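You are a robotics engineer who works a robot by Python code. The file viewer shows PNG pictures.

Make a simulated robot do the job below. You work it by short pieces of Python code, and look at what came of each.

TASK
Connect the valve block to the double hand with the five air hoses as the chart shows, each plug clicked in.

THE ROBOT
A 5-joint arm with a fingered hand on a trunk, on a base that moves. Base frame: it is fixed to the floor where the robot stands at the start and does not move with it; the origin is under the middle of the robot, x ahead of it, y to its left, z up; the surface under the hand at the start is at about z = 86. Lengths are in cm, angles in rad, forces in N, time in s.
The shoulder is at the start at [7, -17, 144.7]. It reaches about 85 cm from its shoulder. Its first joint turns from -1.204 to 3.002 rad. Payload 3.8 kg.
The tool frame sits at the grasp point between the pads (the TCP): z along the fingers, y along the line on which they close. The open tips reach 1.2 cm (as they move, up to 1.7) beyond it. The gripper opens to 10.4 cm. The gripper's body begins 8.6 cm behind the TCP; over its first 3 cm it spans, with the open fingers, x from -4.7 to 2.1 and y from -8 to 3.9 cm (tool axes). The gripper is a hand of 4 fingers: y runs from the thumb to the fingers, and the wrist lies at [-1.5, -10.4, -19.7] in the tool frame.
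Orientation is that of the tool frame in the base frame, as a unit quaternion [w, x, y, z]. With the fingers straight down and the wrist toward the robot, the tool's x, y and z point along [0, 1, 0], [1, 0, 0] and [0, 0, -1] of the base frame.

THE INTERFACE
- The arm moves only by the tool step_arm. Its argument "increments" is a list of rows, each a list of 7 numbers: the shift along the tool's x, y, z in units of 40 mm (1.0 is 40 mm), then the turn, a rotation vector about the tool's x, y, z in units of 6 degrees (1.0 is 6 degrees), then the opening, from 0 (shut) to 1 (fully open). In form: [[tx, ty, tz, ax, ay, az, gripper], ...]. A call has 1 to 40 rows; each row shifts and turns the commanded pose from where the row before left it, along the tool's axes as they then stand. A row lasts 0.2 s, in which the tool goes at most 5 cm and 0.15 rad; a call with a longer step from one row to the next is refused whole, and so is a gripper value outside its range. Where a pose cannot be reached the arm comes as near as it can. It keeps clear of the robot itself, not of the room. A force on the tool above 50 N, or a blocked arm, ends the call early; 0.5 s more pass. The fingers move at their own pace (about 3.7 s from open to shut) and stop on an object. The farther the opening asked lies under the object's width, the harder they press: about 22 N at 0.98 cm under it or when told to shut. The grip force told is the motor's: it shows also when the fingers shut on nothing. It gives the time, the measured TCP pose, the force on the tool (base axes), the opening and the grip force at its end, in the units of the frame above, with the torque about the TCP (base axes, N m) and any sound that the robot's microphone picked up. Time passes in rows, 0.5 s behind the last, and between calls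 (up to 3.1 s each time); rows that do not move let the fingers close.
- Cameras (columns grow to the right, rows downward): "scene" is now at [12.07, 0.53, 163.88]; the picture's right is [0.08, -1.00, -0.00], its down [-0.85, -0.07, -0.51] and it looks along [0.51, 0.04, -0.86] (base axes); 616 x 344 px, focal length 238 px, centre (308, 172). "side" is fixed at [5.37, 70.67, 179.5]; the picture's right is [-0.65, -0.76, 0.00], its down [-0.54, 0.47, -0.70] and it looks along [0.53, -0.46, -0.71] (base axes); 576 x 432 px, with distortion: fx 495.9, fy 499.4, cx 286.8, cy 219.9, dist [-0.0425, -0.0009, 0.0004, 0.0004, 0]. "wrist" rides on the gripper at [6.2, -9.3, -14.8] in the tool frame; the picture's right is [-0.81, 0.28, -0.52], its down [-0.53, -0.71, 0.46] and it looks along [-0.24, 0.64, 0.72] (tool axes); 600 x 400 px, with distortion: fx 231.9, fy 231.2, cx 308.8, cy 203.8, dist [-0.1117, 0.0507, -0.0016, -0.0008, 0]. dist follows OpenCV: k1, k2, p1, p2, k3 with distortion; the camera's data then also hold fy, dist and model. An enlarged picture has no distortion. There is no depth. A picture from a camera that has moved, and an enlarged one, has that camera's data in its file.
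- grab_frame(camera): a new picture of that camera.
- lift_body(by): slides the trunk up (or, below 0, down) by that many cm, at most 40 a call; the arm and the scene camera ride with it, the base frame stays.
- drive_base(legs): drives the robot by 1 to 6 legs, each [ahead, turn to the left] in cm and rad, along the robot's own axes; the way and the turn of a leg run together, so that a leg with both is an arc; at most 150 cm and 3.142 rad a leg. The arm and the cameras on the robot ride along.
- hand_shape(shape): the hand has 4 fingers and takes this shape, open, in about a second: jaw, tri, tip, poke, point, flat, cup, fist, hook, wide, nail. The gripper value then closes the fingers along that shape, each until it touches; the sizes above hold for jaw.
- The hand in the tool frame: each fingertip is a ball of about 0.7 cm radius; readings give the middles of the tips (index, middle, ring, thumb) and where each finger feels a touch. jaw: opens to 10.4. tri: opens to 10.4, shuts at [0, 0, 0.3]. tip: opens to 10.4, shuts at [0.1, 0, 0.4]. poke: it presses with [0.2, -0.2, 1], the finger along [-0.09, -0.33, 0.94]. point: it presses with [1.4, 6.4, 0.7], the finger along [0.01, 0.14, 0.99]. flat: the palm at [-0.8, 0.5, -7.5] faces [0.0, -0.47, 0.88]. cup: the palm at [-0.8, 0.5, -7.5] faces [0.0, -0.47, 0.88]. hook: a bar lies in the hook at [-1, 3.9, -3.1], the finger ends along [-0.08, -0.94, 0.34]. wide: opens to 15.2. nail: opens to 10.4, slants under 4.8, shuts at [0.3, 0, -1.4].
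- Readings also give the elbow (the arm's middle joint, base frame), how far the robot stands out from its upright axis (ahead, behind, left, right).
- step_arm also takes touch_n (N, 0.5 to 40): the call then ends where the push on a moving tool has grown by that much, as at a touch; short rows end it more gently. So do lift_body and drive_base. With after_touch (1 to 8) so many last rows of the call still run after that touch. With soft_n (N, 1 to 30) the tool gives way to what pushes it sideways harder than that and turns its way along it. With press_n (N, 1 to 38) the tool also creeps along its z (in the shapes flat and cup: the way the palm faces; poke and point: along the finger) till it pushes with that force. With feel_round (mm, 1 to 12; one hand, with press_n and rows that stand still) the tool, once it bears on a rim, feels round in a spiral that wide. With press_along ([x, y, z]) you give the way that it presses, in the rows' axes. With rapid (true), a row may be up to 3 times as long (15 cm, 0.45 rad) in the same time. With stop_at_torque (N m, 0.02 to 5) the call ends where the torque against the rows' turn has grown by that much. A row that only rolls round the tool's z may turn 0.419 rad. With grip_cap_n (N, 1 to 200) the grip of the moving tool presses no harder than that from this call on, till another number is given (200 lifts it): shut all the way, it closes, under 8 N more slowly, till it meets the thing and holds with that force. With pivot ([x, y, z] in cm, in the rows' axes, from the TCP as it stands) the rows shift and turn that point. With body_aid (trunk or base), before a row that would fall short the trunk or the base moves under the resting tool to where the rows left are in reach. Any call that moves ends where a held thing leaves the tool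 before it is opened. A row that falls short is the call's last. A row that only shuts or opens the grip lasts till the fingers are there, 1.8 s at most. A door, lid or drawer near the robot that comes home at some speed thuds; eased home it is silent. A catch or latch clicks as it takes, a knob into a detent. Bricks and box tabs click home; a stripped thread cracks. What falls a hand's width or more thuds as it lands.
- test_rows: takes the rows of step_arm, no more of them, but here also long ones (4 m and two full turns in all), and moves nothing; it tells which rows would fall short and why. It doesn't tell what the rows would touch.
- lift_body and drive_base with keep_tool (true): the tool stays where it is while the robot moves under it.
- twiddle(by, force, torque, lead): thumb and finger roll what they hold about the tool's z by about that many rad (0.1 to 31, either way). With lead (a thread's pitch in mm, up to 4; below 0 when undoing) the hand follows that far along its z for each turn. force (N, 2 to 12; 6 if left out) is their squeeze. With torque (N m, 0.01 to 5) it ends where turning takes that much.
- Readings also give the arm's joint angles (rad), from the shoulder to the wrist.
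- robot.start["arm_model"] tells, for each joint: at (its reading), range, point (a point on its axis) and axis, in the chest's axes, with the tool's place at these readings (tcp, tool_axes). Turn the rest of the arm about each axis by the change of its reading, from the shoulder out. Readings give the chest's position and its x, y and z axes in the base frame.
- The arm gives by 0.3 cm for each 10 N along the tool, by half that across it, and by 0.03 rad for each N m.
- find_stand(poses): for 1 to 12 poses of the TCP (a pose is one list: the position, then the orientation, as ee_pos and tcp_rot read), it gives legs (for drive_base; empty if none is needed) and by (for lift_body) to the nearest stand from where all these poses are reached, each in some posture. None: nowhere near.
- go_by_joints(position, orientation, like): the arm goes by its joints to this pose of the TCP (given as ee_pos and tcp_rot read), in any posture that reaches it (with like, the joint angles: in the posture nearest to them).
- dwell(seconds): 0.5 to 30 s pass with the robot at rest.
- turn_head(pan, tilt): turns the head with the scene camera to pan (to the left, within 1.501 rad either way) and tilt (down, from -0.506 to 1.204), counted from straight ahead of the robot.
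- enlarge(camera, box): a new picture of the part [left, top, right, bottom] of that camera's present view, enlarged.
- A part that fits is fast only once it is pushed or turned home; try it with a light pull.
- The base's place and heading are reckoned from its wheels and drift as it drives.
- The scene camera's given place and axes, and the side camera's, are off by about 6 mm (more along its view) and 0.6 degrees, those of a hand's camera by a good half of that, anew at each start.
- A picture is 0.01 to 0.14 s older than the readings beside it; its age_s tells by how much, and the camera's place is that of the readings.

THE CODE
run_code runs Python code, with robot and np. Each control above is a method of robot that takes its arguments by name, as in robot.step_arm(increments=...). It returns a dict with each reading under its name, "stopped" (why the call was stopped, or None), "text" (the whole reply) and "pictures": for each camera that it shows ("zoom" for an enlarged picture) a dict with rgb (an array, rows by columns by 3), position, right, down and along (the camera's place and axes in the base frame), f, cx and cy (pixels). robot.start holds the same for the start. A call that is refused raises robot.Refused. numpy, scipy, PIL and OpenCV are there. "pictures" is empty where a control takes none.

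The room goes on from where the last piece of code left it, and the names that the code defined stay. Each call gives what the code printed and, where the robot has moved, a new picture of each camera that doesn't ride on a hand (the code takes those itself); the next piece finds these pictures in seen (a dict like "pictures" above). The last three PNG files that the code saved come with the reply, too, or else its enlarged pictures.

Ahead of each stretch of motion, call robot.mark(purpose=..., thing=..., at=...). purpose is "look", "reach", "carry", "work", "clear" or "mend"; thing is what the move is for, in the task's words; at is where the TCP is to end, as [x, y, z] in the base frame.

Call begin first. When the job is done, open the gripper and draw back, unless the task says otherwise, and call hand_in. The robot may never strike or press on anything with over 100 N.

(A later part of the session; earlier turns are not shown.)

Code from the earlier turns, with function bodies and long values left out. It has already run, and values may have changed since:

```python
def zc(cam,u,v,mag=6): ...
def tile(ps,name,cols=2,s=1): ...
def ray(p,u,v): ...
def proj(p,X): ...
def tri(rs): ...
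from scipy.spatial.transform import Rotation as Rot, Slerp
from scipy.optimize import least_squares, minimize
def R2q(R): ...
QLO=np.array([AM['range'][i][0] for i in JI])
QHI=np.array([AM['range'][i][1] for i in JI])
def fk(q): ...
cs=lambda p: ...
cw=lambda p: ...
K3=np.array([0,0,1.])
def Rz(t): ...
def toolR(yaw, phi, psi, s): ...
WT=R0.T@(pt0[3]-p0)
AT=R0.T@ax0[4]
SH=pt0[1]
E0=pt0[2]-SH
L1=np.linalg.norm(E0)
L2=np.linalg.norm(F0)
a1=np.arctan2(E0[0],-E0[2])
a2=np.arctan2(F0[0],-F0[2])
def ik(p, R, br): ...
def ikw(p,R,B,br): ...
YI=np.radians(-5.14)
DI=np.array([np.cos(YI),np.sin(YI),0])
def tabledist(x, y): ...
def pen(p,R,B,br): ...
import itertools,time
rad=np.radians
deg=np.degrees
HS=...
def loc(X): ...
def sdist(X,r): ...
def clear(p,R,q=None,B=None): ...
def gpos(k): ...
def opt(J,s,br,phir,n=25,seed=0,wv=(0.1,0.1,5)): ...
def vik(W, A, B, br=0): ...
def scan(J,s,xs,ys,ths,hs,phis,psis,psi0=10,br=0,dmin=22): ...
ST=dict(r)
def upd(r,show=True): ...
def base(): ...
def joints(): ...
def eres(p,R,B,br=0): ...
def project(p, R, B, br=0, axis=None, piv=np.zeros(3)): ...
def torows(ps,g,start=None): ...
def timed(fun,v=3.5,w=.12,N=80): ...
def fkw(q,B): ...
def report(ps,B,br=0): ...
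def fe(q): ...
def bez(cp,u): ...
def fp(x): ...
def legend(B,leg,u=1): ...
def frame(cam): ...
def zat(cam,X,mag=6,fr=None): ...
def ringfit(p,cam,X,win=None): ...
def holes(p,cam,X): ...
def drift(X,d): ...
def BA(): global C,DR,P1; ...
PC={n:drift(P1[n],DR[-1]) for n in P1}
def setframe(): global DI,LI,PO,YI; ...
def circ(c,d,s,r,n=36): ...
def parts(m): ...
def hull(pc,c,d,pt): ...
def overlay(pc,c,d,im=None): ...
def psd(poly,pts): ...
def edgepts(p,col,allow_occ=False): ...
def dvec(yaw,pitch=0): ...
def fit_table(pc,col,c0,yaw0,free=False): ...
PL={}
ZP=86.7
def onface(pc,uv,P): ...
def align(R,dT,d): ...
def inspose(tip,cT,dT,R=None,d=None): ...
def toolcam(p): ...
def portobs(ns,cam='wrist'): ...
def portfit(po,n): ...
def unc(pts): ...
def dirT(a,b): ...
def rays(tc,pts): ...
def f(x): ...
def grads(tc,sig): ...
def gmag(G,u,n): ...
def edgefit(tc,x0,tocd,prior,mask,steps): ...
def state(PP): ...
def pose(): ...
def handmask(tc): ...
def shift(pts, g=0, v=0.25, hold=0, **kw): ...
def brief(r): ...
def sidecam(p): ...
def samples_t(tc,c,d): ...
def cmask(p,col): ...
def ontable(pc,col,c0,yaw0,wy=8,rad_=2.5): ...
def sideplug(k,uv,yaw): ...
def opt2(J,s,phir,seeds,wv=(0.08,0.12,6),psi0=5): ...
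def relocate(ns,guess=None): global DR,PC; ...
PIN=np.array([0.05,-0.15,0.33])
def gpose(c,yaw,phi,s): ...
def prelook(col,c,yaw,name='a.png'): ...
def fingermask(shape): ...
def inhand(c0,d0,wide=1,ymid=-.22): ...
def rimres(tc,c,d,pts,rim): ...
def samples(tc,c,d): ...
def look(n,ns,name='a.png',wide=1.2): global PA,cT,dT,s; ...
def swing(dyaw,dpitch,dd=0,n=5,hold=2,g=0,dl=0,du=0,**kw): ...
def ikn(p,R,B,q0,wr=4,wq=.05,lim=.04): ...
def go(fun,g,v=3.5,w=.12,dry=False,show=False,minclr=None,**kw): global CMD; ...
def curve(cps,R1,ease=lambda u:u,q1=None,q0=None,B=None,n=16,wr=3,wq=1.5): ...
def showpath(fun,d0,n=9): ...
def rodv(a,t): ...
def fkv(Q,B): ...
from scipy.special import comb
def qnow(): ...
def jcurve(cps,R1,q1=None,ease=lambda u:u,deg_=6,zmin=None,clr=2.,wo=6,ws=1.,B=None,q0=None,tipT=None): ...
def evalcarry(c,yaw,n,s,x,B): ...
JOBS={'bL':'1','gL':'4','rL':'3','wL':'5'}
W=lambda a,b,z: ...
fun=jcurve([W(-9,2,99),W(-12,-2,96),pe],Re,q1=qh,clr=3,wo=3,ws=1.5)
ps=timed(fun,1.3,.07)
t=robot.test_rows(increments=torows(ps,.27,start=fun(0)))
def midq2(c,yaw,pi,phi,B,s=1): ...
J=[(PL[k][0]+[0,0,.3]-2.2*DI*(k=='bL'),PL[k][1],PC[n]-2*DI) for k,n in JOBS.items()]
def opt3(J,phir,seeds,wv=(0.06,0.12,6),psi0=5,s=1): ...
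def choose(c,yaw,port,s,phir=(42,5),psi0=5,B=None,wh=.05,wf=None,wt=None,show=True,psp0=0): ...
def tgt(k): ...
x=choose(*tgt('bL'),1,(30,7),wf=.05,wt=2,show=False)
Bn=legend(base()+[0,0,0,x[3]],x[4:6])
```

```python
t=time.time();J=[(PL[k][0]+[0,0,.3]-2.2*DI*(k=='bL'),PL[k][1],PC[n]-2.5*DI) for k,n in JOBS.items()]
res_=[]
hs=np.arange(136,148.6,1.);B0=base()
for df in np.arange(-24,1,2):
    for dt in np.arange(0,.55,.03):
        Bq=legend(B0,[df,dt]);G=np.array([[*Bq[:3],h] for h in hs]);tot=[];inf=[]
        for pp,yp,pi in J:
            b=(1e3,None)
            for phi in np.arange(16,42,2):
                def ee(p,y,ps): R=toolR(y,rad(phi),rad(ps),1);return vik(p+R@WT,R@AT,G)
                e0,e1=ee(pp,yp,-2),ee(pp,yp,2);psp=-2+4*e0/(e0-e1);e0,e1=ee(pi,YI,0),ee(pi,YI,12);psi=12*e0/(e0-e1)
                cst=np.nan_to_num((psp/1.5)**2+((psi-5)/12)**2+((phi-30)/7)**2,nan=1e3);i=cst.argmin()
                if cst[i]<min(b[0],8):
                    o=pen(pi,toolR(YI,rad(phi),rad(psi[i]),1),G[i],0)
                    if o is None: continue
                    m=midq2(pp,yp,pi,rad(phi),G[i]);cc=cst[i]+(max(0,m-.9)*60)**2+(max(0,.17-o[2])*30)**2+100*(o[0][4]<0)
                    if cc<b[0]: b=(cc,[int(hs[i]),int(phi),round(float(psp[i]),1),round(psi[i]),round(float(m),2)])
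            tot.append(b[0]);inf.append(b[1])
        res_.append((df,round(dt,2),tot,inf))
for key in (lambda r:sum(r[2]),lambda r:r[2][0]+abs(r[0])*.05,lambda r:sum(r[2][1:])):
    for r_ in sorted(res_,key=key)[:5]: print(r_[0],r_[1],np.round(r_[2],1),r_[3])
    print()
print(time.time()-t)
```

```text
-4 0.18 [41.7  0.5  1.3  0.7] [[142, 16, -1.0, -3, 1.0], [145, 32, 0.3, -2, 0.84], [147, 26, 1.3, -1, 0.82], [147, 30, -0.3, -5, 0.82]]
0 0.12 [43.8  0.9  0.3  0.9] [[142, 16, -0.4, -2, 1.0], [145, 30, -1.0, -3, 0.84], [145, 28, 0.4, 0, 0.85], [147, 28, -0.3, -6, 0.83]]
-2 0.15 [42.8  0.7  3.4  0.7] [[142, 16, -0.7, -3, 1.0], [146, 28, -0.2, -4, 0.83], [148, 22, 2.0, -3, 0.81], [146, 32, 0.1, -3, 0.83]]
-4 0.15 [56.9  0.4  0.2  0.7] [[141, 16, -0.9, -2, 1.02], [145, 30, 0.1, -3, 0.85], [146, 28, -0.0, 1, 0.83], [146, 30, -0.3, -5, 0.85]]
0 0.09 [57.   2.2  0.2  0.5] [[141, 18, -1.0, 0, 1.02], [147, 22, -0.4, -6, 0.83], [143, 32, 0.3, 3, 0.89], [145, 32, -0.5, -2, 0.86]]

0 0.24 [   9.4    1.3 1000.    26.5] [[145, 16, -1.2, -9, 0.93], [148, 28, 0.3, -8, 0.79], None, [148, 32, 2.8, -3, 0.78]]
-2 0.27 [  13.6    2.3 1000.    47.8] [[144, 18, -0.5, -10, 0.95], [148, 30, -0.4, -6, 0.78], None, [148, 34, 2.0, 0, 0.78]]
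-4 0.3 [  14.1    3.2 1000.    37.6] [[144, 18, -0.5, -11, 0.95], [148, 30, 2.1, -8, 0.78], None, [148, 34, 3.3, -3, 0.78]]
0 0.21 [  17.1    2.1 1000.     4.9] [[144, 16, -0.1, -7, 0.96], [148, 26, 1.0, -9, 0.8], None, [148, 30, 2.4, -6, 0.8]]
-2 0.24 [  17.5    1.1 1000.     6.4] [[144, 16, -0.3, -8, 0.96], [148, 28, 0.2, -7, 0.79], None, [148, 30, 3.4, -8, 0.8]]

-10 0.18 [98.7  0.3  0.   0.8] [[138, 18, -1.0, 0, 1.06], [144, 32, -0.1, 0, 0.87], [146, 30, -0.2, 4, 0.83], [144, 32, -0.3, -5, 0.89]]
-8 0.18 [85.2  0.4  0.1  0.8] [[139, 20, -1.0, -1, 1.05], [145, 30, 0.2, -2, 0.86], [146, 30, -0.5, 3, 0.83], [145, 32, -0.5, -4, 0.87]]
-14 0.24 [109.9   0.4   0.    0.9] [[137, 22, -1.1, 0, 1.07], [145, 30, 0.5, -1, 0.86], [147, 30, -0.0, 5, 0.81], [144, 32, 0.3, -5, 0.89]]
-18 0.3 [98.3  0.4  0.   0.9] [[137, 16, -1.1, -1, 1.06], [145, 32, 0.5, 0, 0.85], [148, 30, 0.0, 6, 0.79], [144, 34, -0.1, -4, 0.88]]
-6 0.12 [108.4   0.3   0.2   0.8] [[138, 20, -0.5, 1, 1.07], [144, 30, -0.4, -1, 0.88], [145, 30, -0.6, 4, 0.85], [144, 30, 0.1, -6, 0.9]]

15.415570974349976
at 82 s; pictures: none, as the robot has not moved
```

```python
from scipy.optimize import brentq
pp,yp,pi=J[0]
for dt in (.12,.18,.24,.3,.36):
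    for ph_ in (16,22,28,34):
        Bq=legend(B0,[0,dt]);R=toolR(yp,rad(ph_),0,1);hs=np.arange(128,149,.1);e=vik(pp+R@WT,R@AT,np.array([[*Bq[:3],h] for h in hs]))
        if np.all(np.isnan(e)): continue
        i=np.nanargmin(abs(e));out=[]
        for h in (hs[i],147.5):
            Bq[3]=h
            try:
                P,Q=project(pi+DI,toolR(YI-rad(9),rad(ph_),0,1),Bq,axis=DI);out.append((round(midq2(pp,yp,pi,rad(ph_),Bq),2),round(deg(np.arcsin(-Q[2,1]))),ikw(P,Q,Bq,0)[0][2:].round(2)))
            except ValueError: out.append(None)
        Bq[3]=hs[i];print(dt,ph_,'h %.1f e %.3f'%(hs[i],e[i]),ikw(pp,R,Bq,0)[0].round(2),*[o if o is None else '%.2f %d %s'%o for o in out],sep=' | ')
```

```text
0.12 | 16 | h 141.8 e -0.001 | [-0.78  1.03  0.92  0.42  1.71] | 1.01 -2 [ 1.53 -1.82  2.45] | 0.86 2 [ 1.35 -1.61  2.47]
0.12 | 22 | h 140.4 e -0.001 | [-0.76  1.03  0.83  0.57  1.77] | 1.03 0 [ 1.64 -1.8   2.56] | 0.85 5 [ 1.42 -1.54  2.58]
0.12 | 28 | h 138.7 e -0.000 | [-0.74  1.03  0.75  0.73  1.83] | 1.05 2 [ 1.74 -1.78  2.67] | 0.83 9 [ 1.47 -1.45  2.7 ]
0.12 | 34 | h 136.7 e -0.001 | [-0.71  1.04  0.66  0.89  1.9 ] | 1.07 4 [ 1.83 -1.77  2.79] | 0.80 15 [ 1.51 -1.35  2.83]
0.18 | 16 | h 143.3 e -0.002 | [-0.74  0.96  0.79  0.49  1.68] | 0.98 -5 [ 1.48 -1.79  2.51] | 0.87 -2 [ 1.34 -1.64  2.52]
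0.18 | 22 | h 141.7 e 0.002 | [-0.72  0.97  0.7   0.65  1.75] | 1.00 -3 [ 1.59 -1.78  2.62] | 0.85 2 [ 1.41 -1.56  2.63]
0.18 | 28 | h 139.7 e 0.001 | [-0.71  0.98  0.61  0.81  1.82] | 1.02 -1 [ 1.7  -1.78  2.73] | 0.82 6 [ 1.47 -1.48  2.76]
0.18 | 34 | h 137.0 e -0.033 | [-0.72  1.    0.55  0.96  1.9 ] | 1.07 0 [ 1.82 -1.79  2.85] | 0.80 12 [ 1.51 -1.37  2.89]
0.24 | 16 | h 144.5 e 0.000 | [-0.7   0.9   0.63  0.58  1.66] | 0.94 -8 [ 1.42 -1.77  2.57] | 0.87 -6 [ 1.32 -1.66  2.57]
0.24 | 22 | h 142.5 e -0.001 | [-0.69  0.92  0.55  0.74  1.74] | 0.97 -7 [ 1.55 -1.78  2.67] | 0.85 -2 [ 1.39 -1.59  2.69]
0.24 | 28 | h 139.4 e -0.064 | [-0.76  0.95  0.55  0.86  1.84] | 1.04 -6 [ 1.69 -1.82  2.78] | 0.82 3 [ 1.46 -1.5   2.81]
0.24 | 34 | h 136.0 e -0.148 | [-0.83  0.99  0.56  0.97  1.94] | 1.11 -5 [ 1.82 -1.87  2.9 ] | 0.80 8 [ 1.5  -1.4   2.95]
0.3 | 16 | h 144.5 e -0.039 | [-0.72  0.87  0.55  0.64  1.69] | 0.94 -12 [ 1.39 -1.8   2.61] | 0.86 -10 [ 1.29 -1.68  2.62]
0.3 | 22 | h 141.6 e -0.091 | [-0.78  0.91  0.55  0.76  1.79] | 1.00 -12 [ 1.55 -1.84  2.71] | 0.84 -6 [ 1.37 -1.62  2.73]
0.3 | 28 | h 138.4 e -0.161 | [-0.85  0.94  0.55  0.88  1.89] | 1.07 -11 [ 1.69 -1.89  2.82] | 0.80 -1 [ 1.44 -1.53  2.86]
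0.3 | 34 | h 134.9 e -0.250 | [-0.93  0.97  0.56  0.99  1.97] | 1.15 -11 [ 1.82 -1.94  2.93] | 0.79 5 [ 1.49 -1.43  3.01]
0.36 | 16 | h 143.6 e -0.116 | [-0.8   0.86  0.55  0.66  1.75] | 0.97 -17 [ 1.38 -1.86  2.65] | 0.86 -14 [ 1.26 -1.71  2.66]
0.36 | 22 | h 140.6 e -0.175 | [-0.87  0.89  0.55  0.78  1.84] | 1.04 -17 [ 1.54 -1.91  2.75] | 0.83 -10 [ 1.34 -1.64  2.78]
0.36 | 28 | h 137.3 e -0.249 | [-0.94  0.92  0.55  0.9   1.93] | 1.10 -17 [ 1.68 -1.96  2.85] | 0.80 -5 [ 1.41 -1.56  2.91]
0.36 | 34 | h 133.7 e -0.337 | [-1.02  0.95  0.55  1.02  2.  ] | 1.18 -17 [ 1.81 -2.02  2.96] | 0.78 1 [ 1.47 -1.47  3.05]
at 82 s; pictures: none, as the robot has not moved
```

```python
import inspect
Q2MAX=1.22
def jcurve(cps,R1,q1=None,ease=lambda u:u,deg_=6,clr=2.,wo=6,ws=1.,B=None,q0=None,tipT=None,zmin=0):
    B=base() if B is None else B;q0=qnow() if q0 is None else q0;p0,R0=fkw(q0,B)
    if q1 is None:
        o=ikw(cps[-1],R1,B,0);q1=q0 if o is None else o[0]
    q1=ikn(cps[-1],R1,B,q1,wr=8,wq=.01);R1=fkw(q1,B)[1]
    us=np.linspace(0,1,25);ref=np.array([bez([p0]+list(cps),u) for u in us]);es=np.clip([ease(u) for u in us],0,1)
    Rr=Slerp([0,1],Rot.from_matrix([R0,R1]))(es).as_matrix()
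    M=np.array([[comb(deg_,k)*u**k*(1-u)**(deg_-k) for k in range(deg_+1)] for u in us]);wp=(.35+3*np.exp(-(np.minimum(us,1-us)/.14)**2))[:,None]
    H=HS if tipT is None else np.r_[HS,[np.r_[tipT,.3]]]
    sph=lambda P,R:P[:,None]+np.einsum('nij,kj->nki',R,H[:,:3])
    cl=lambda P,R:sdist(sph(P,R).reshape(-1,3),np.tile(H[:,3],len(P))).reshape(len(P),-1).min(1)
    zl=lambda P,R:(sph(P,R)[...,2]-H[:,3]).min(1)
    E=fkv(np.array([q0,q1]),B);c0,c1=cl(*E);need=np.minimum(clr,np.minimum(c0+us*10,c1+(1-us)*10))
    z0,z1=zl(*E);zneed=np.minimum(zmin,np.minimum(z0+us*12,z1+(1-us)*12))
    def f(x):
        cp=np.r_[[q0],x.reshape(-1,5),[q1]];Q=M@cp;P,R=fkv(Q,B)
        return np.r_[((P-ref)*wp).ravel(),(Rot.from_matrix(R@Rr.transpose(0,2,1)).as_rotvec()*wo*np.sqrt(wp)).ravel(),np.diff(Q,2,axis=0).ravel()*25*ws,np.maximum(0,QLO+.05-Q).ravel()*100,np.maximum(0,Q-QHI+.05).ravel()*100,np.maximum(0,Q[:,1]-Q2MAX)*80,np.maximum(0,need-cl(P,R))*6,np.maximum(0,ref[:,2]-.7-P[:,2])*3,np.maximum(0,zneed-zl(P,R))*5]
    x=least_squares(f,np.array([q0+(q1-q0)*np.clip(ease(k/deg_),0,1) for k in range(1,deg_)]).ravel(),max_nfev=40).x
    cp=np.r_[[q0],x.reshape(-1,5),[q1]];fun=lambda u:fkw(bez(cp,u),B);fun.q=lambda u:bez(cp,u);return fun
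c,yaw=PL['bL'];phi=rad(28);Bl=legend(base(),[0,.12]);Bl[3]=138.7
pg,Rg=project(c-2.2*DI,toolR(yaw,phi,0,1),Bl,axis=dvec(yaw),piv=PIN);print(deg(np.arcsin(Rg[2,1])))
qh=ikn(pg-2*DI+[0,0,2.5],Rg,Bl,ikw(pg,Rg,Bl,0)[0],wr=8);pe,Re=fkw(qh,base());p,R=pose()
fun=jcurve([W(-10,-2,96),W(-15,-6,92),pe],Re,q1=qh,clr=3,wo=3,ws=1.5,zmin=92.3);showpath(fun,dirT(phi,0),11)
r=go(fun,lambda u:np.interp(u,[0,.5,.95],[.27,.27,.65]),v=2.2,w=.1,minclr=2.3)
```

```text
0.8898078004626081
[ -2.2  -4.9 102.8] [-0.36  0.9   1.99 -1.69  2.69] [-5.  8. -1.] 4.5
[ -4.6  -4.4 100.8] [-0.56  0.98  2.05 -1.49  2.75] [ 5.  7. -3.] 5.1
[-6.4 -4.  99. ] [-0.72  1.07  2.05 -1.27  2.81] [14.  6. -6.] 5.9
[-6.8 -3.  97.1] [-0.82  1.15  1.99 -0.98  2.85] [ 24.   6. -11.] 5.1
[-6.7 -2.2 95.4] [-0.87  1.2   1.86 -0.63  2.84] [ 34.   8. -18.] 4.2
[-7.2 -2.9 94.2] [-0.91  1.23  1.69 -0.25  2.76] [ 44.  10. -23.] 3.6
[-8.8 -5.8 93.5] [-0.93  1.22  1.49  0.12  2.63] [ 55.  13. -25.] 4.4
[-11.1 -10.2  93.4] [-0.94  1.19  1.29  0.43  2.44] [ 66.  14. -23.] 6.1
[-12.8 -15.   93.5] [-0.93  1.14  1.09  0.66  2.24] [ 75.  14. -17.] 6.6
[-12.9 -19.5  93.6] [-0.87  1.1   0.91  0.8   2.06] [ 81.  11. -10.] 7.1
[-12.2 -24.5  94. ] [-0.79  1.07  0.71  0.91  1.88] [85.  4. -2.] 7.7
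rows 24 qmin [-0.945  0.913  0.708 -1.656  1.878] qmax [-0.394  1.227  2.058  0.906  2.852] dq 0.17 hand clr 3.64 arm clr 15.6 e 0.001
clock: 87.4 ; ee_pos: [65.35, 36.35, 93.93] ; force: [0.1, -1.1, -1.2] ; wrist_torque: [0.0, 0.0, 0.0] ; finger_gap: 7.01 ; gripper_force: 0.0 ; fingertips: [[-0.04, 4.07, 0.36], [-0.74, -0.46, -4.74], [-2.56, -0.66, -5.62], [0.01, -4.18, 0.33]]
err [ 0.206  0.12  -0.165] [-0.03  -0.06   0.406]
at 87 s; pictures: scene, side
```

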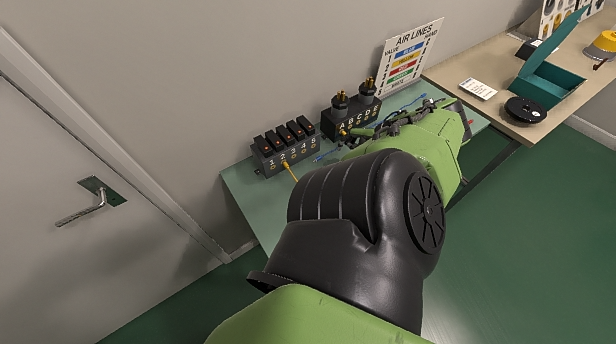

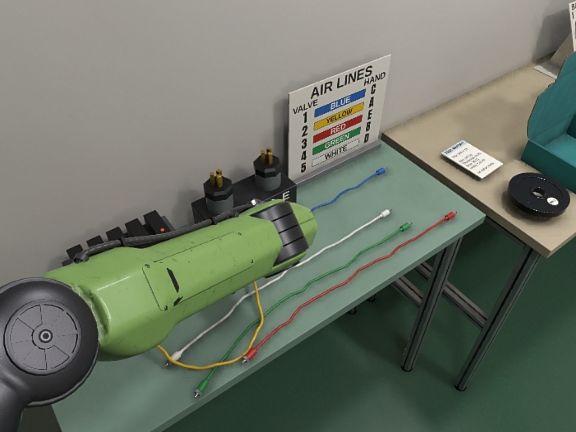

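```python
r=upd(robot.drive_base(legs=[[0,.12]]),False);brief(r);print(base(),loc(pose()[0]))
relocate('1345BCDE');print(loc(pose()[0]),clear(*pose()).round(1))
if clear(*pose()).min()>2:
    r=upd(robot.lift_body(by=-4.5),False);brief(r)
relocate('1345BCDE');p,R=pose();print(loc(p),loc(p+R@np.array(ST['fingertips'][0])))
pw=cw(zat('wrist',PL['bL'][0]));c,yaw,im=ontable(pw,'b',*PL['bL'],wy=3);print(PL['bL'],loc(c))
tile([frame('wrist'),im,zat('scene',c),zc('wrist',330,215,4)],'a.png',2,1.4)
```

```text
clock: 88.7 ; ee_pos: [70.48, 41.73, 93.94] ; force: [-0.2, 1.0, 1.1] ; wrist_torque: [-0.05, 0.02, -0.01] ; finger_gap: 7.01 ; gripper_force: 0.1 ; fingertips: [[-0.04, 4.07, 0.36], [-0.74, -0.46, -4.74], [-2.56, -0.66, -5.62], [0.01, -4.18, 0.33]]
[ 21.39   83.95    0.618 143.15 ] [[ -7.225 -18.515  93.998]]
['1', '3', '4', '5'] [ 0.189 -0.696  0.147] 0.17267893398786782
[[ -7.189 -18.473  93.998]] [ 3.5  2.2  4.3  2.6  4.9  5.4  3.4  4.4  8.   9.5  9.4  8.5  9.7 18.  12.5]
clock: 89.9 ; ee_pos: [70.57, 41.72, 89.49] ; force: [-0.8, 0.7, -0.1] ; wrist_torque: [-0.01, -0.02, -0.02] ; finger_gap: 7.01 ; gripper_force: 0.0 ; fingertips: [[-0.04, 4.07, 0.36], [-0.74, -0.46, -4.74], [-2.56, -0.66, -5.62], [0.01, -4.18, 0.33]]
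['1', '3', '4', '5', 'B', 'D'] [ 0.206 -0.769  0.202] 0.37617744091099325
[[ -7.155 -18.41   89.435]] [[ -3.148 -17.772  88.955]]
b [74.749 41.552 86.7  ] yaw 88.4 cost 0.84 n 80
(array([74.486, 41.585, 86.7  ]), np.float64(1.522264009474644)) [[ -3.027 -18.247  86.7  ]]
at 90 s; pictures: scene, side, a.png
```

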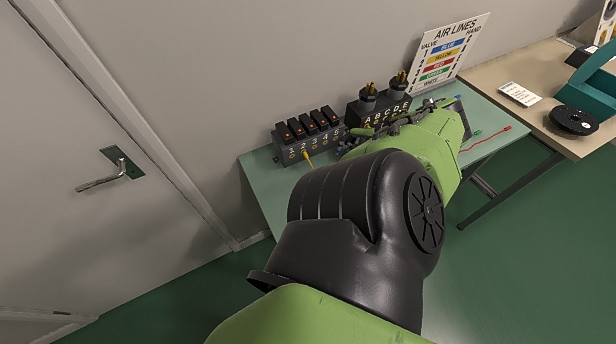

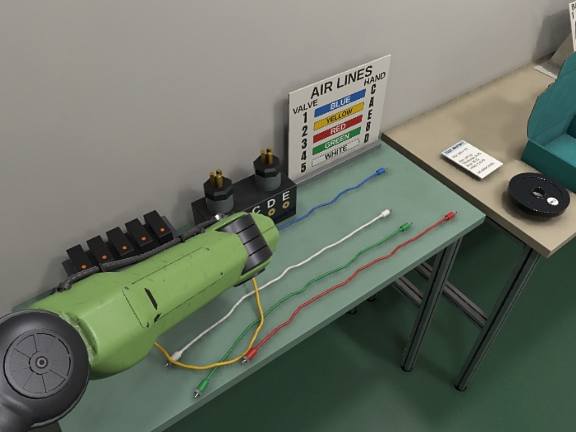

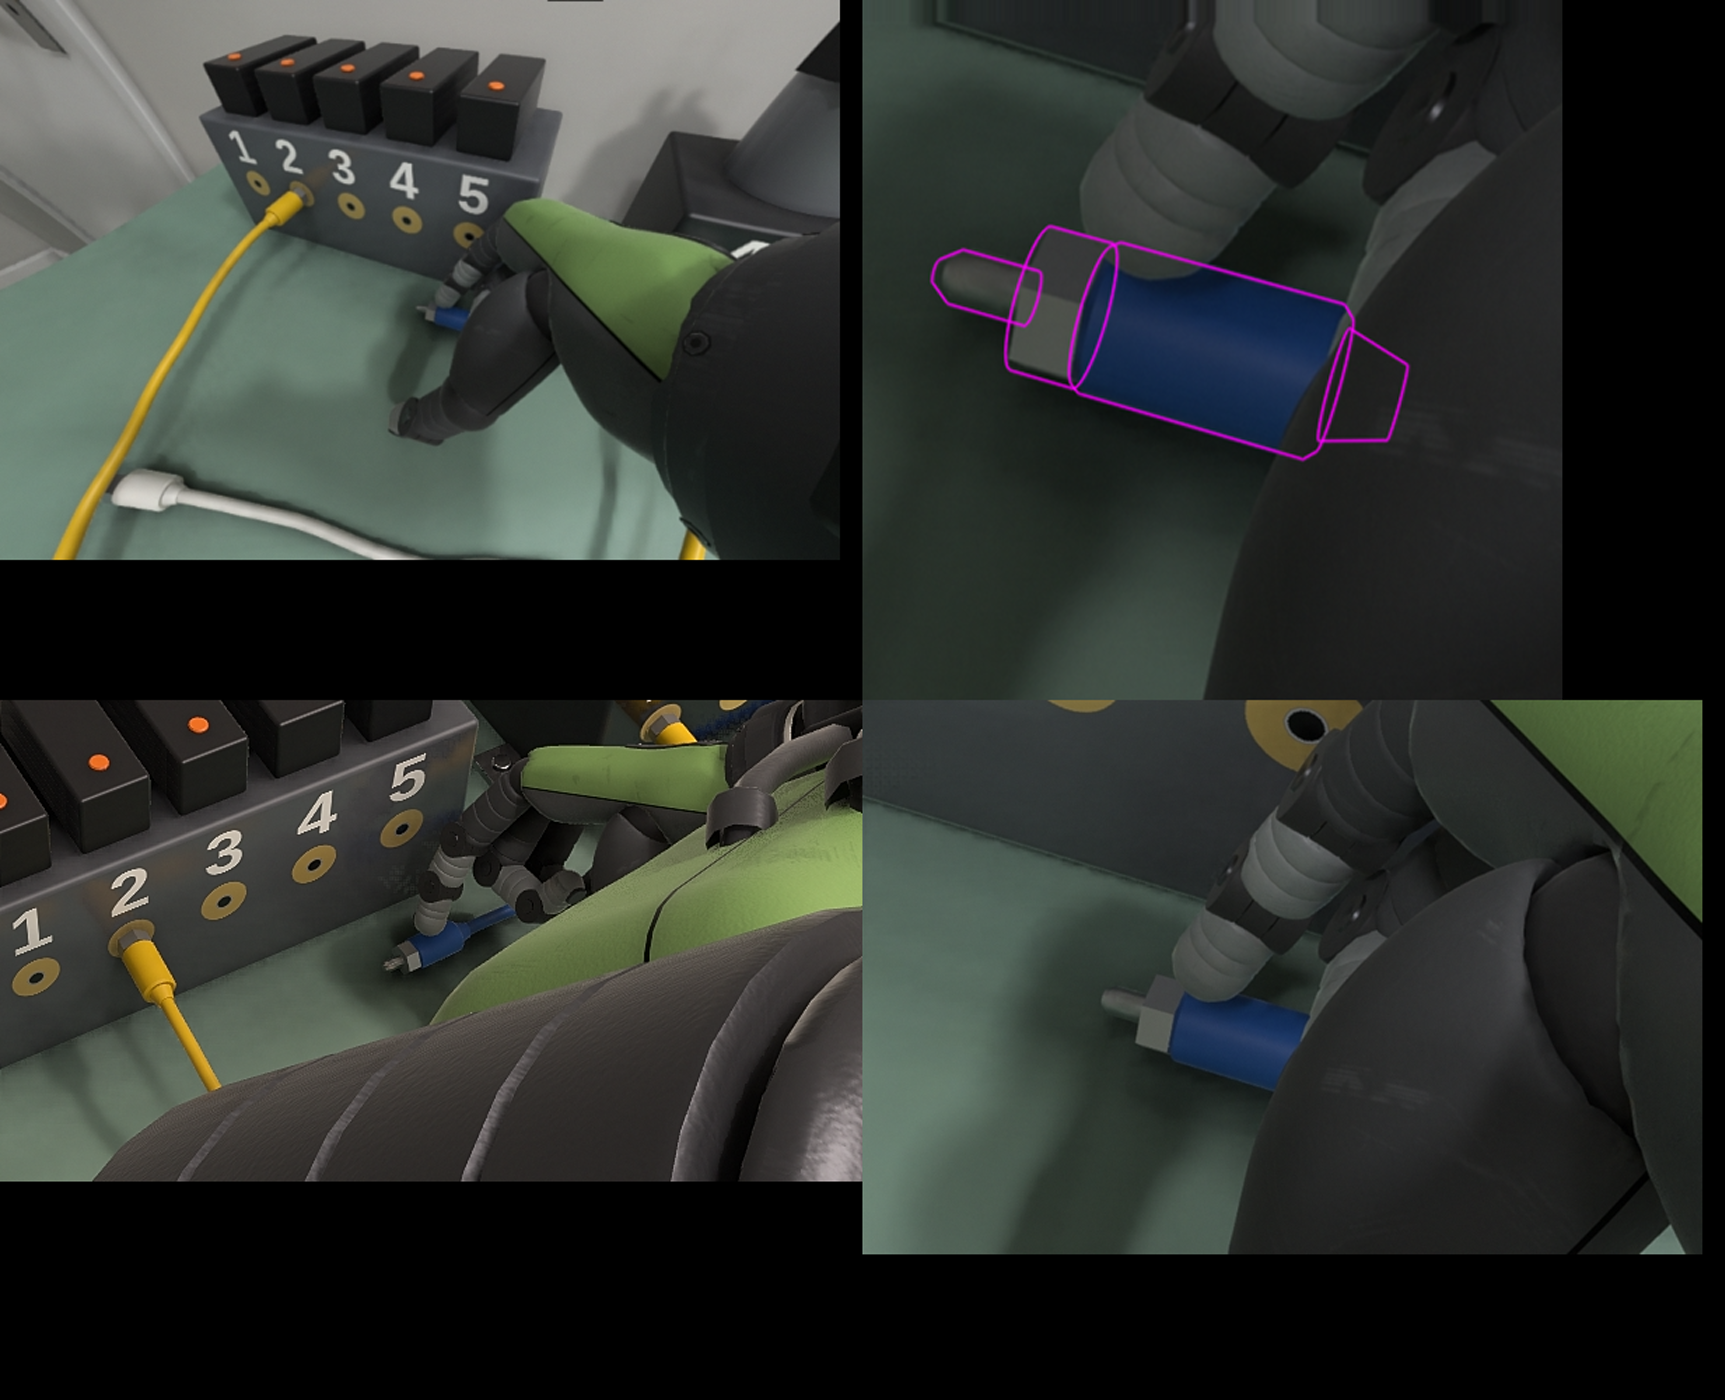

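```python
zs=cs(zat('scene',c));zw=cw(zc('wrist',330,215,4))
for n,a,b in [('tip',(431,918),(1215,962)),('dip',(430,886),(1226,876)),('pip',(456,838),(1290,790)),('mpip',(486,872),(1357,915))]:
    X,e=tri([ray(zs,a[0]/1.4,a[1]/1.4-500),ray(zw,b[0]/1.4-616,b[1]/1.4-500)]);print(n,R.T@(X-p),loc(X),np.round(e,2))
    o,d=ray(zs,a[0]/1.4,a[1]/1.4-500);o=R.T@(o-p);d=R.T@d;xx={'tip':0,'dip':.9,'pip':1.2,'mpip':-.3}[n];print('   ',o+d*(xx-o[0])/d[0])
P5=portfit(portobs('1345'),'5');print((c-P5)@DI,(p-P5)@DI)
c_s,y_s,im=ontable(zs,'b',c,yaw,wy=3);print(loc(c_s))
o1=ray(zs,*proj(zs,c_s));o2=ray(pw,*proj(pw,c));print(tri([o1,o2]))
```

```text
tip [-0.046  3.931  0.371] [[ -3.286 -17.787  88.948]] [0.06 0.06]
    [0.    3.851 0.379]
dip [ 0.877  4.264 -1.146] [[ -2.884 -17.778  90.709]] [0.05 0.05]
    [ 0.9    4.205 -1.124]
pip [ 1.4    3.975 -3.769] [[ -2.962 -18.765  93.21 ]] [0.07 0.07]
    [ 1.2    4.151 -3.733]
mpip [-0.556  3.176 -2.896] [[ -3.682 -20.038  91.454]] [0.2 0.2]
    [-0.3    2.866 -2.881]
1 left -0.12 up 0.14 1.38 | 3 left -0.13 up 0.18 1.34 | 4 left -0.12 up 0.21 1.28 | 
portfit [ 0.085 -0.079  0.157  0.176 -0.145] sd [0.085 0.045 0.078] cost 0.5
-3.120070045501682 -7.248375568873714
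b [74.534 41.601 86.7  ] yaw 86.4 cost 3.67 n 105
[[ -3.245 -18.217  86.7  ]]
(array([74.651, 41.554, 86.687]), [np.float64(0.08888320289131947), np.float64(0.08888320289133238)])
at 90 s; pictures: 403_zoom.png, 404_zoom.png, 405_zoom.png
```

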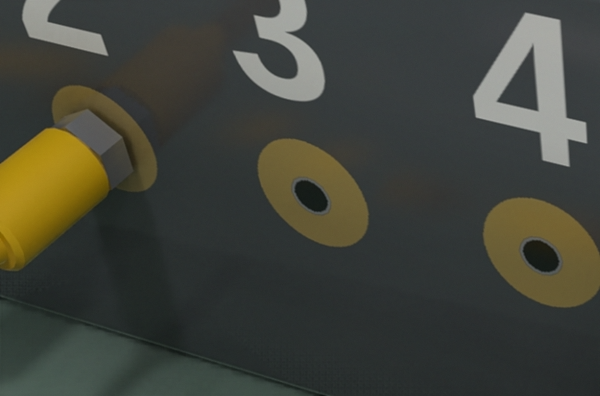

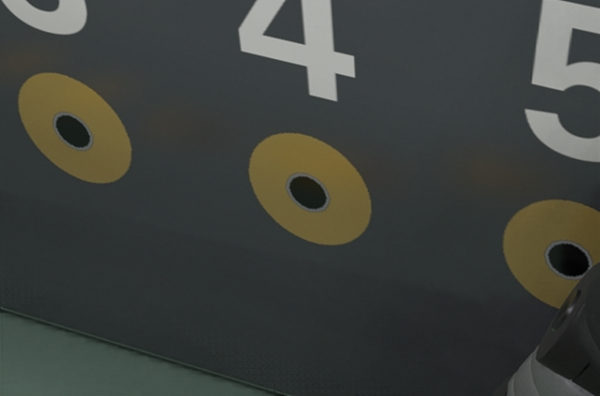

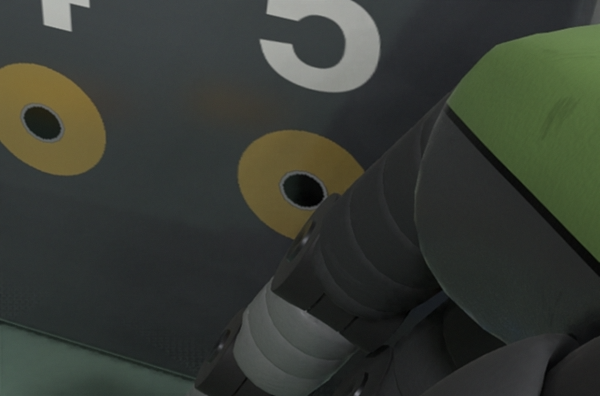

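```python
c=np.array([74.65,41.55,ZP]);yaw=rad(87.3);nrm=np.cross(dvec(yaw),K3)
xg=choose(c-2.5*nrm,yaw,PC['1'],1,(28,4),wh=50,show=False)
for ph_ in (26,27,28,29,30): print(ph_,deg(np.arcsin(gpose(c-2.5*nrm,yaw,rad(ph_),1)[1][2,1])))
phi=rad(min(np.arange(24,33,.25),key=lambda a:abs(gpose(c-2.5*nrm,yaw,rad(a),1)[1][2,1])))
pg,Rg=gpose(c-2.5*nrm-[0,0,.2],yaw,phi,1);print(deg(phi),loc(pg))
fun=curve([pg+[0,0,2.8],pg+[0,0,2.2],pg],Rg,ease=lambda u:min(1,u*1.5),wq=.1)
print(np.array([loc(fun(u)[0]+fun(u)[1]@[0,3.95,.37])[0] for u in np.linspace(0,1,9)]))
r=go(fun,.65,v=.45,touch_n=2.2);p,R=pose();print(loc(p+R@[0,3.95,.37]),loc(p+R@[0,-4.18,.33]))
tile([zc('wrist',305,240,3),zat('scene',c)],'a.png',2,1.4)
```

```text
26 -0.2431062121123608
27 0.7028301867889111
28 1.7644574278678447
29 2.9789896933808313
30 4.410013781811974
26.250000000000004 [[ -5.469 -18.537  86.775]]
[[ -3.307 -17.738  89.04 ]
 [ -2.729 -17.828  89.05 ]
 [ -2.294 -17.901  88.982]
 [ -1.981 -17.962  88.827]
 [ -1.77  -18.014  88.576]
 [ -1.64  -18.063  88.218]
 [ -1.568 -18.112  87.759]
 [ -1.536 -18.166  87.186]
 [ -1.524 -18.226  86.484]]
rows 11 qmin [-0.787  1.033  0.711  0.705  1.809] qmax [-0.736  1.081  0.754  0.892  1.877] dq 0.03 hand clr 0.57 arm clr 10.2 e 0.001
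clock: 92.6 ; ee_pos: [72.37, 41.6, 87.27] ; force: [-0.3, -0.7, 2.1] ; wrist_torque: [0.03, 0.01, 0.0] ; finger_gap: 5.71 ; gripper_force: 5.2 ; fingertips: [[0.05, 3.44, 0.42], [-0.71, -0.4, -4.98], [-2.45, -0.63, -5.93], [0.11, -3.49, 0.33]] ; touch: [[-0.47, 3.58, 1.06], -, -, [-0.43, -3.83, 1.2]] ; stopped in row 11: the force on the tool changed by as much as was asked; the commanded pose now lies on the row's line, as far along as the tool got
err [-0.124 -0.101  0.38 ] [0.96  0.657 0.902]
[[ -1.649 -18.27   86.82 ]] [[ -9.767 -18.719  86.869]]
at 93 s; pictures: scene, side, a.png
```

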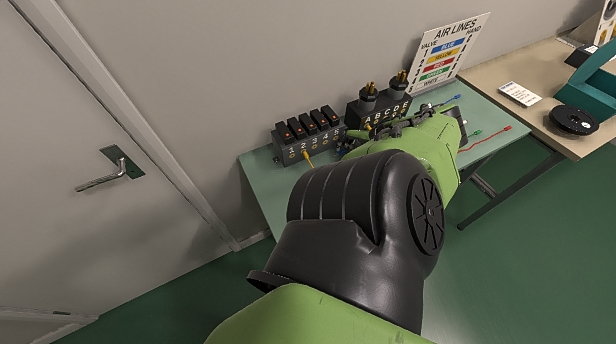

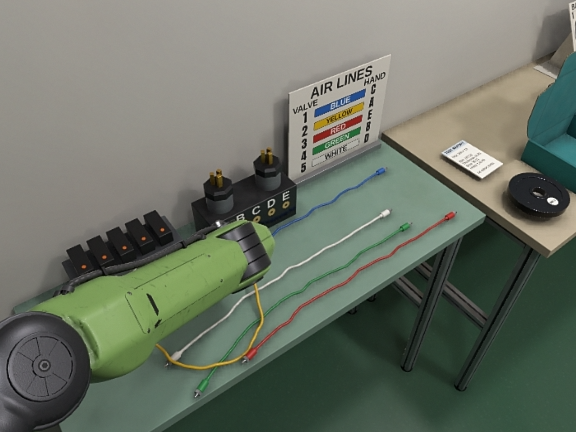

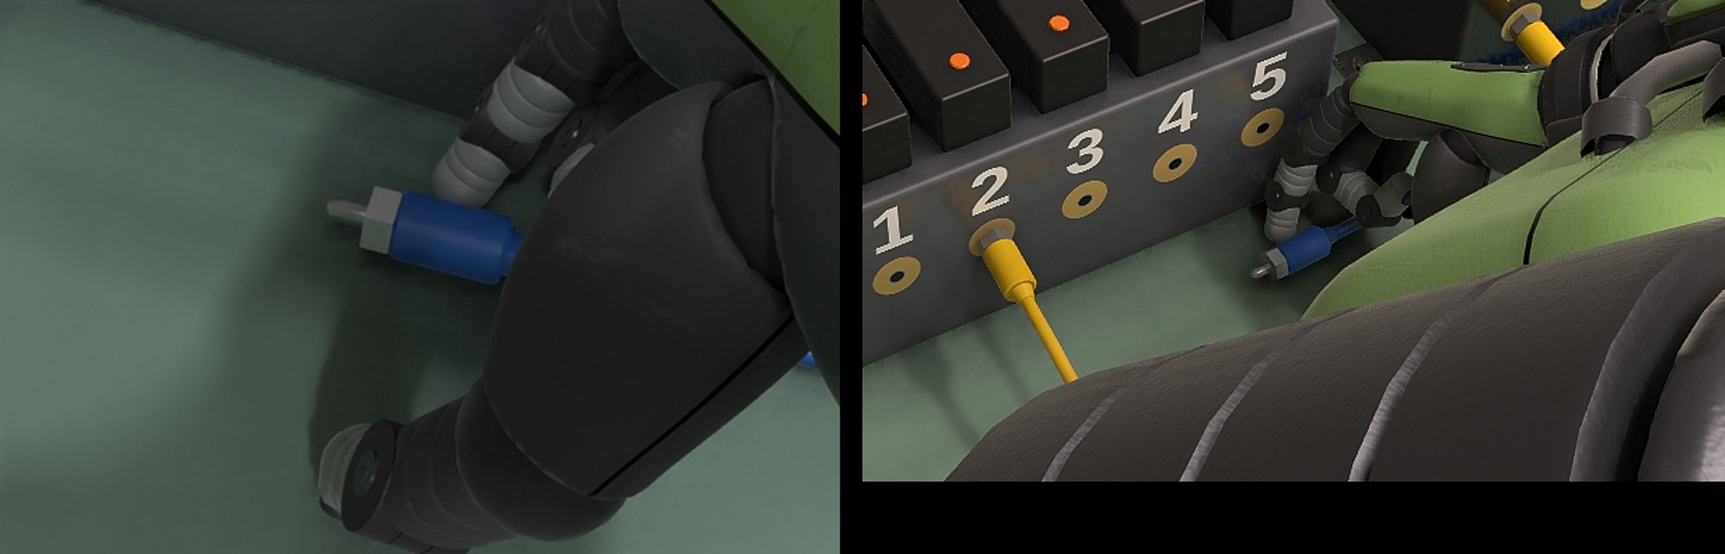

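```python
p,R=pose();u_=R.T@[0,0,.06]/4
r=upd(robot.step_arm(increments=[[*map(float,u_),0,0,0,.52]]+[[0,0,0,0,0,0,g] for g in (.45,.38,.31,.24,.2)]),False);brief(r)
p,R=pose();c2,y2=prelook('b',p+R@[0,.2,.5],yaw+.15);print(loc(c2))
```

```text
clock: 94.4 ; ee_pos: [72.48, 41.46, 87.24] ; force: [0.6, 0.5, 2.5] ; mean force: [0.35, 0.07, 1.57] ; wrist_torque: [0.0, 0.01, 0.01] ; finger_gap: 4.38 ; gripper_force: 0.1 ; fingertips: [[-0.03, 2.92, 0.37], [-0.8, -0.28, -4.73], [-2.52, -0.71, -5.44], [-0.02, -3.21, 0.31]] ; touch: [[-0.46, 3.2, 1.14], -, -, [-0.44, -3.43, 1.18]] ; stopped in row 3: the held thing left the tool; the commanded pose is now the measured one
plug [72.384 41.408 87.162] yaw 95.9 tool [-0.006 -0.101  0.088] dyaw -7.8 axial 0.17 lat -0.05 up -0.19 cost 0.66
[[ -5.37  -18.591  87.162]]
at 94 s; pictures: scene, side, a.png
```

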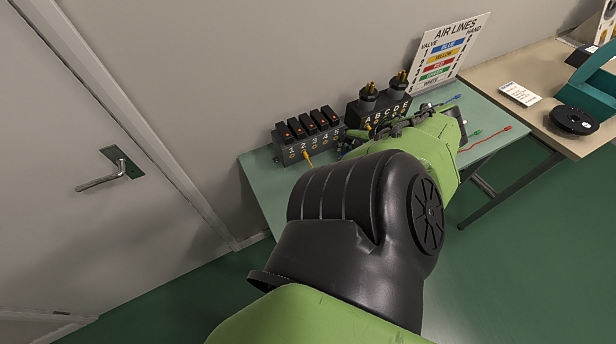

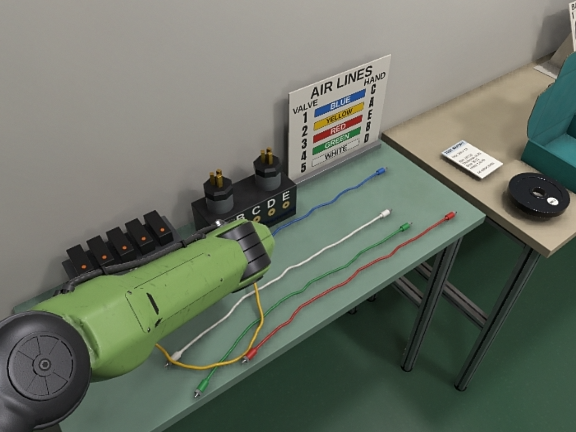

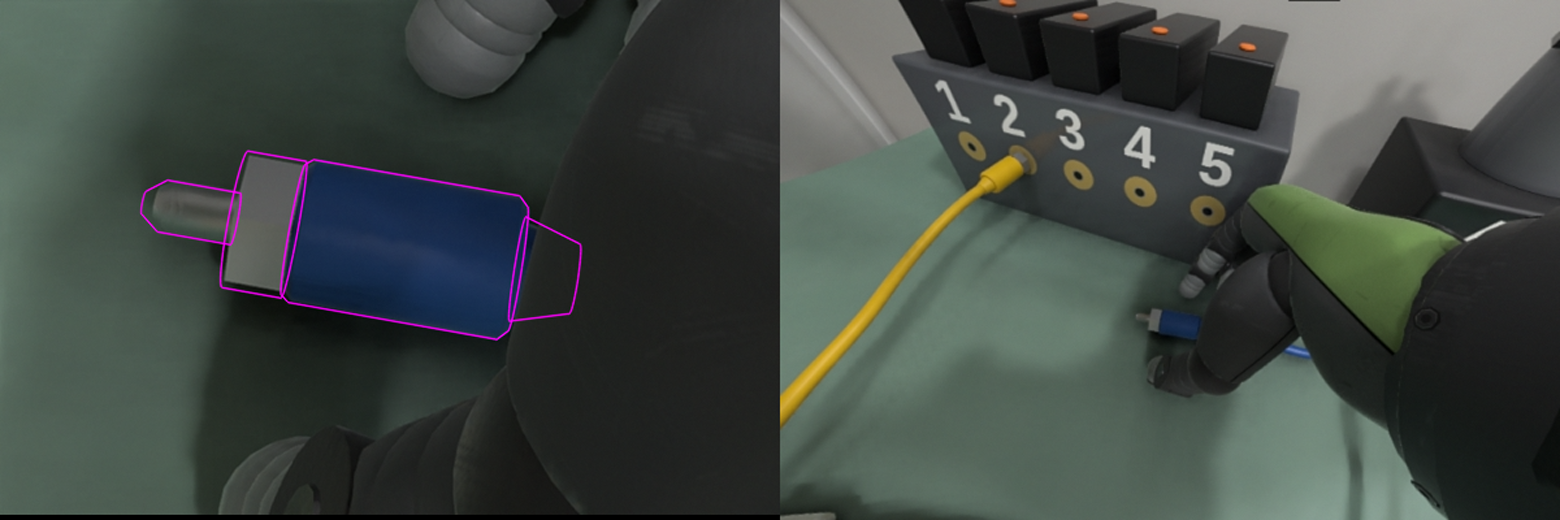

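```python
r=upd(robot.step_arm(increments=[[0,0,0,0,0,0,0]]*2),False);brief(r)
cT,dT,im=inhand(np.array([-.15,-.2,.45]),dirT(phi,0),1.3);tile([im,zc('wrist',305,250,3)],'a.png',2)
```

```text
clock: 99.8 ; ee_pos: [72.45, 41.46, 87.25] ; force: [0.3, -0.2, 1.5] ; mean force: [0.08, 0.04, 1.74] ; wrist_torque: [0.0, 0.07, 0.02] ; finger_gap: 4.2 ; gripper_force: 0.1 ; fingertips: [[0.03, 2.65, 0.3], [-0.8, -0.28, -4.73], [-2.52, -0.71, -5.44], [-0.02, -2.85, 0.29]] ; touch: [-, -, -, [-0.62, -2.99, 1.12]]
inhand c [ 0.057 -0.189 -0.098] phi 26.2 yaw -7.9 tip [ 2.529 -0.571  1.116] axial 0.22 off [-0.149 -0.001  0.304] cost 0.07 n 53
at 103 s; pictures: scene, side, a.png
```

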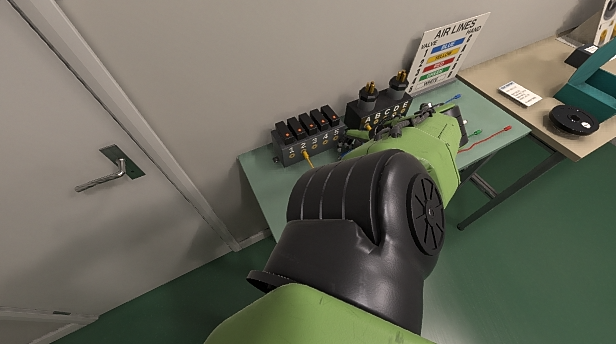

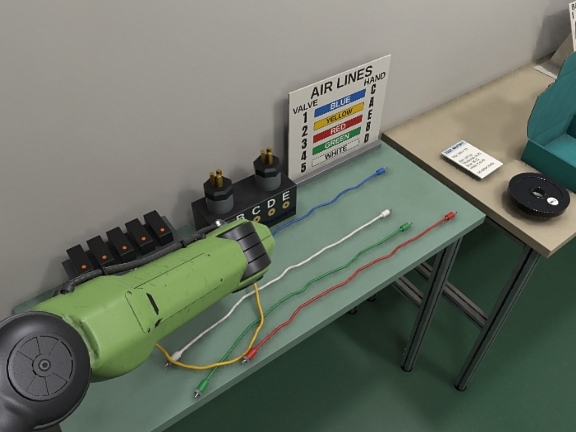

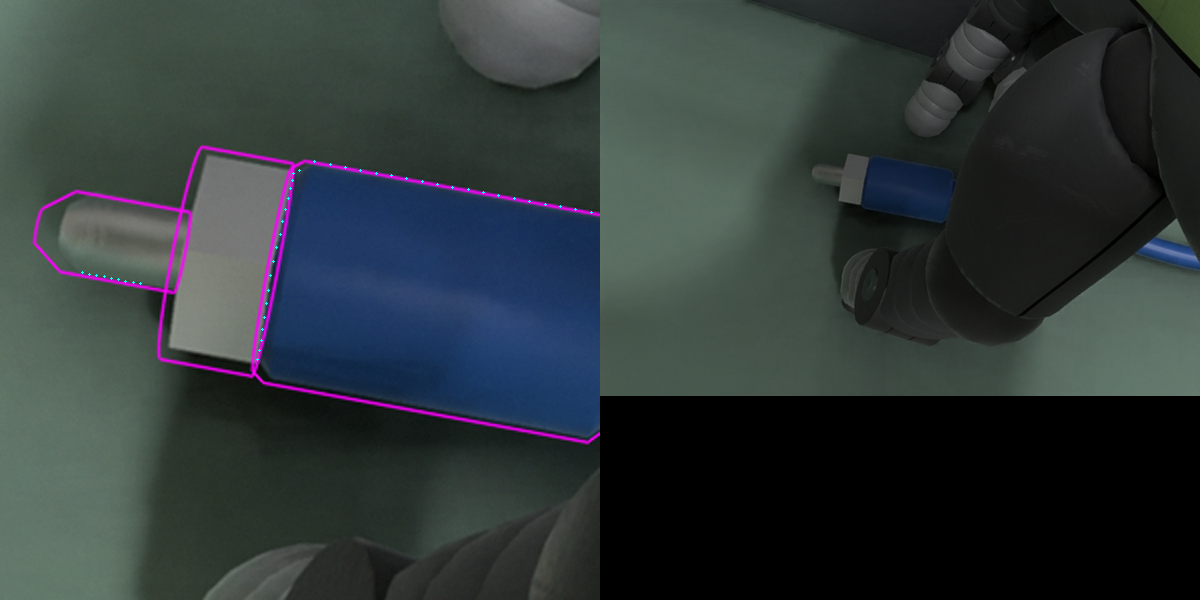

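```python
p,R=pose();u_=R.T@[0,0,.16]/4
r=upd(robot.step_arm(increments=[[*map(float,u_),0,0,0,.22],[0,0,0,0,0,0,.22]]),False);brief(r)
tile([zc('wrist',305,250,4)],'a.png',1,1.3)
```

```text
clock: 106.4 ; ee_pos: [72.44, 41.38, 87.24] ; force: [0.7, 0.1, -0.1] ; wrist_torque: [-0.05, -0.02, 0.0] ; finger_gap: 2.26 ; gripper_force: 0.1 ; fingertips: [[-0.03, 1.91, 0.45], [-0.8, -0.28, -4.73], [-2.52, -0.71, -5.44], [0.0, -1.93, 0.21]]
at 106 s; pictures: scene, side, a.png
```

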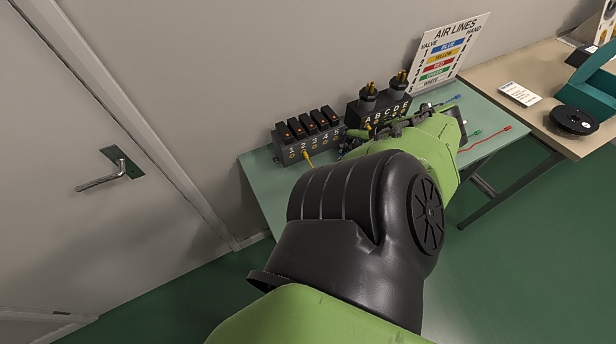

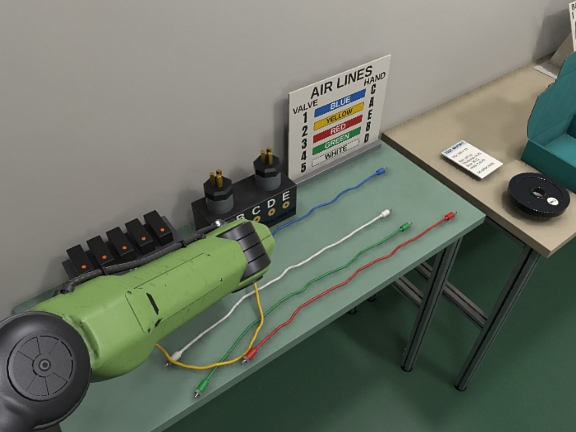

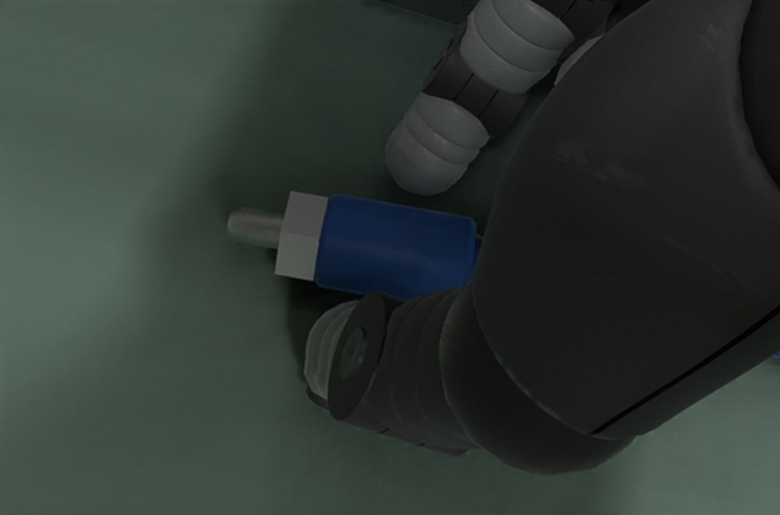

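```python
p,R=pose();u_=R.T@[0,0,-.05]/4
r=upd(robot.step_arm(increments=[[*map(float,u_),0,0,0,0],[0,0,0,0,0,0,0],[0,0,0,0,0,0,0]]),False);brief(r)
cT,dT,im=inhand(np.array([-.15,-.2,.45]),dirT(phi,0),1.3);ims=[im]
if r['gripper_force']>5 and .7<r['finger_gap']<1.5:
    robot.mark(purpose='carry',thing='blue air hose, left plug, to valve port 1',at=(PC['1']-3.5*DI).round(1).tolist())
    r=upd(robot.lift_body(by=8.3),False);brief(r)
    cT,dT,im=inhand(cT,dT);ims.append(im)
tile(ims,'a.png',2)
```

```text
clock: 108.1 ; ee_pos: [72.44, 41.39, 87.21] ; force: [-1.5, -0.8, 0.1] ; mean force: [0.0, -0.17, -0.15] ; wrist_torque: [-0.02, 0.02, 0.04] ; finger_gap: 1.03 ; gripper_force: 9.8 ; fingertips: [[0.05, 1.02, 0.35], [-0.76, -0.28, -5.52], [-2.46, -0.6, -6.46], [0.0, -1.44, 0.29]] ; touch: [[0.09, 0.61, 0.4], -, -, [0.05, -0.92, 0.4]]
inhand c [-0.066 -0.21   0.394] phi 26.6 yaw -7.4 tip [ 2.4   -0.566  1.627] axial 0.11 off [ 0.071  0.003 -0.141] cost 0.56 n 53
clock: 109.6 ; ee_pos: [72.38, 41.53, 95.47] ; force: [0.2, -0.7, -0.7] ; wrist_torque: [0.0, -0.01, -0.03] ; finger_gap: 1.03 ; gripper_force: 10.2 ; fingertips: [[0.05, 1.02, 0.35], [-0.84, -0.17, -5.77], [-2.55, -0.51, -6.52], [0.0, -1.44, 0.29]] ; touch: [[-0.01, 0.57, 0.37], -, -, [0.06, -0.91, 0.46]]
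inhand c [-0.056 -0.217  0.46 ] phi 24.4 yaw -6.5 tip [ 2.459 -0.534  1.602] axial 0.08 off [ 0.088  0.006 -0.191] cost 0.54 n 55
at 110 s; pictures: scene, side, a.png
```

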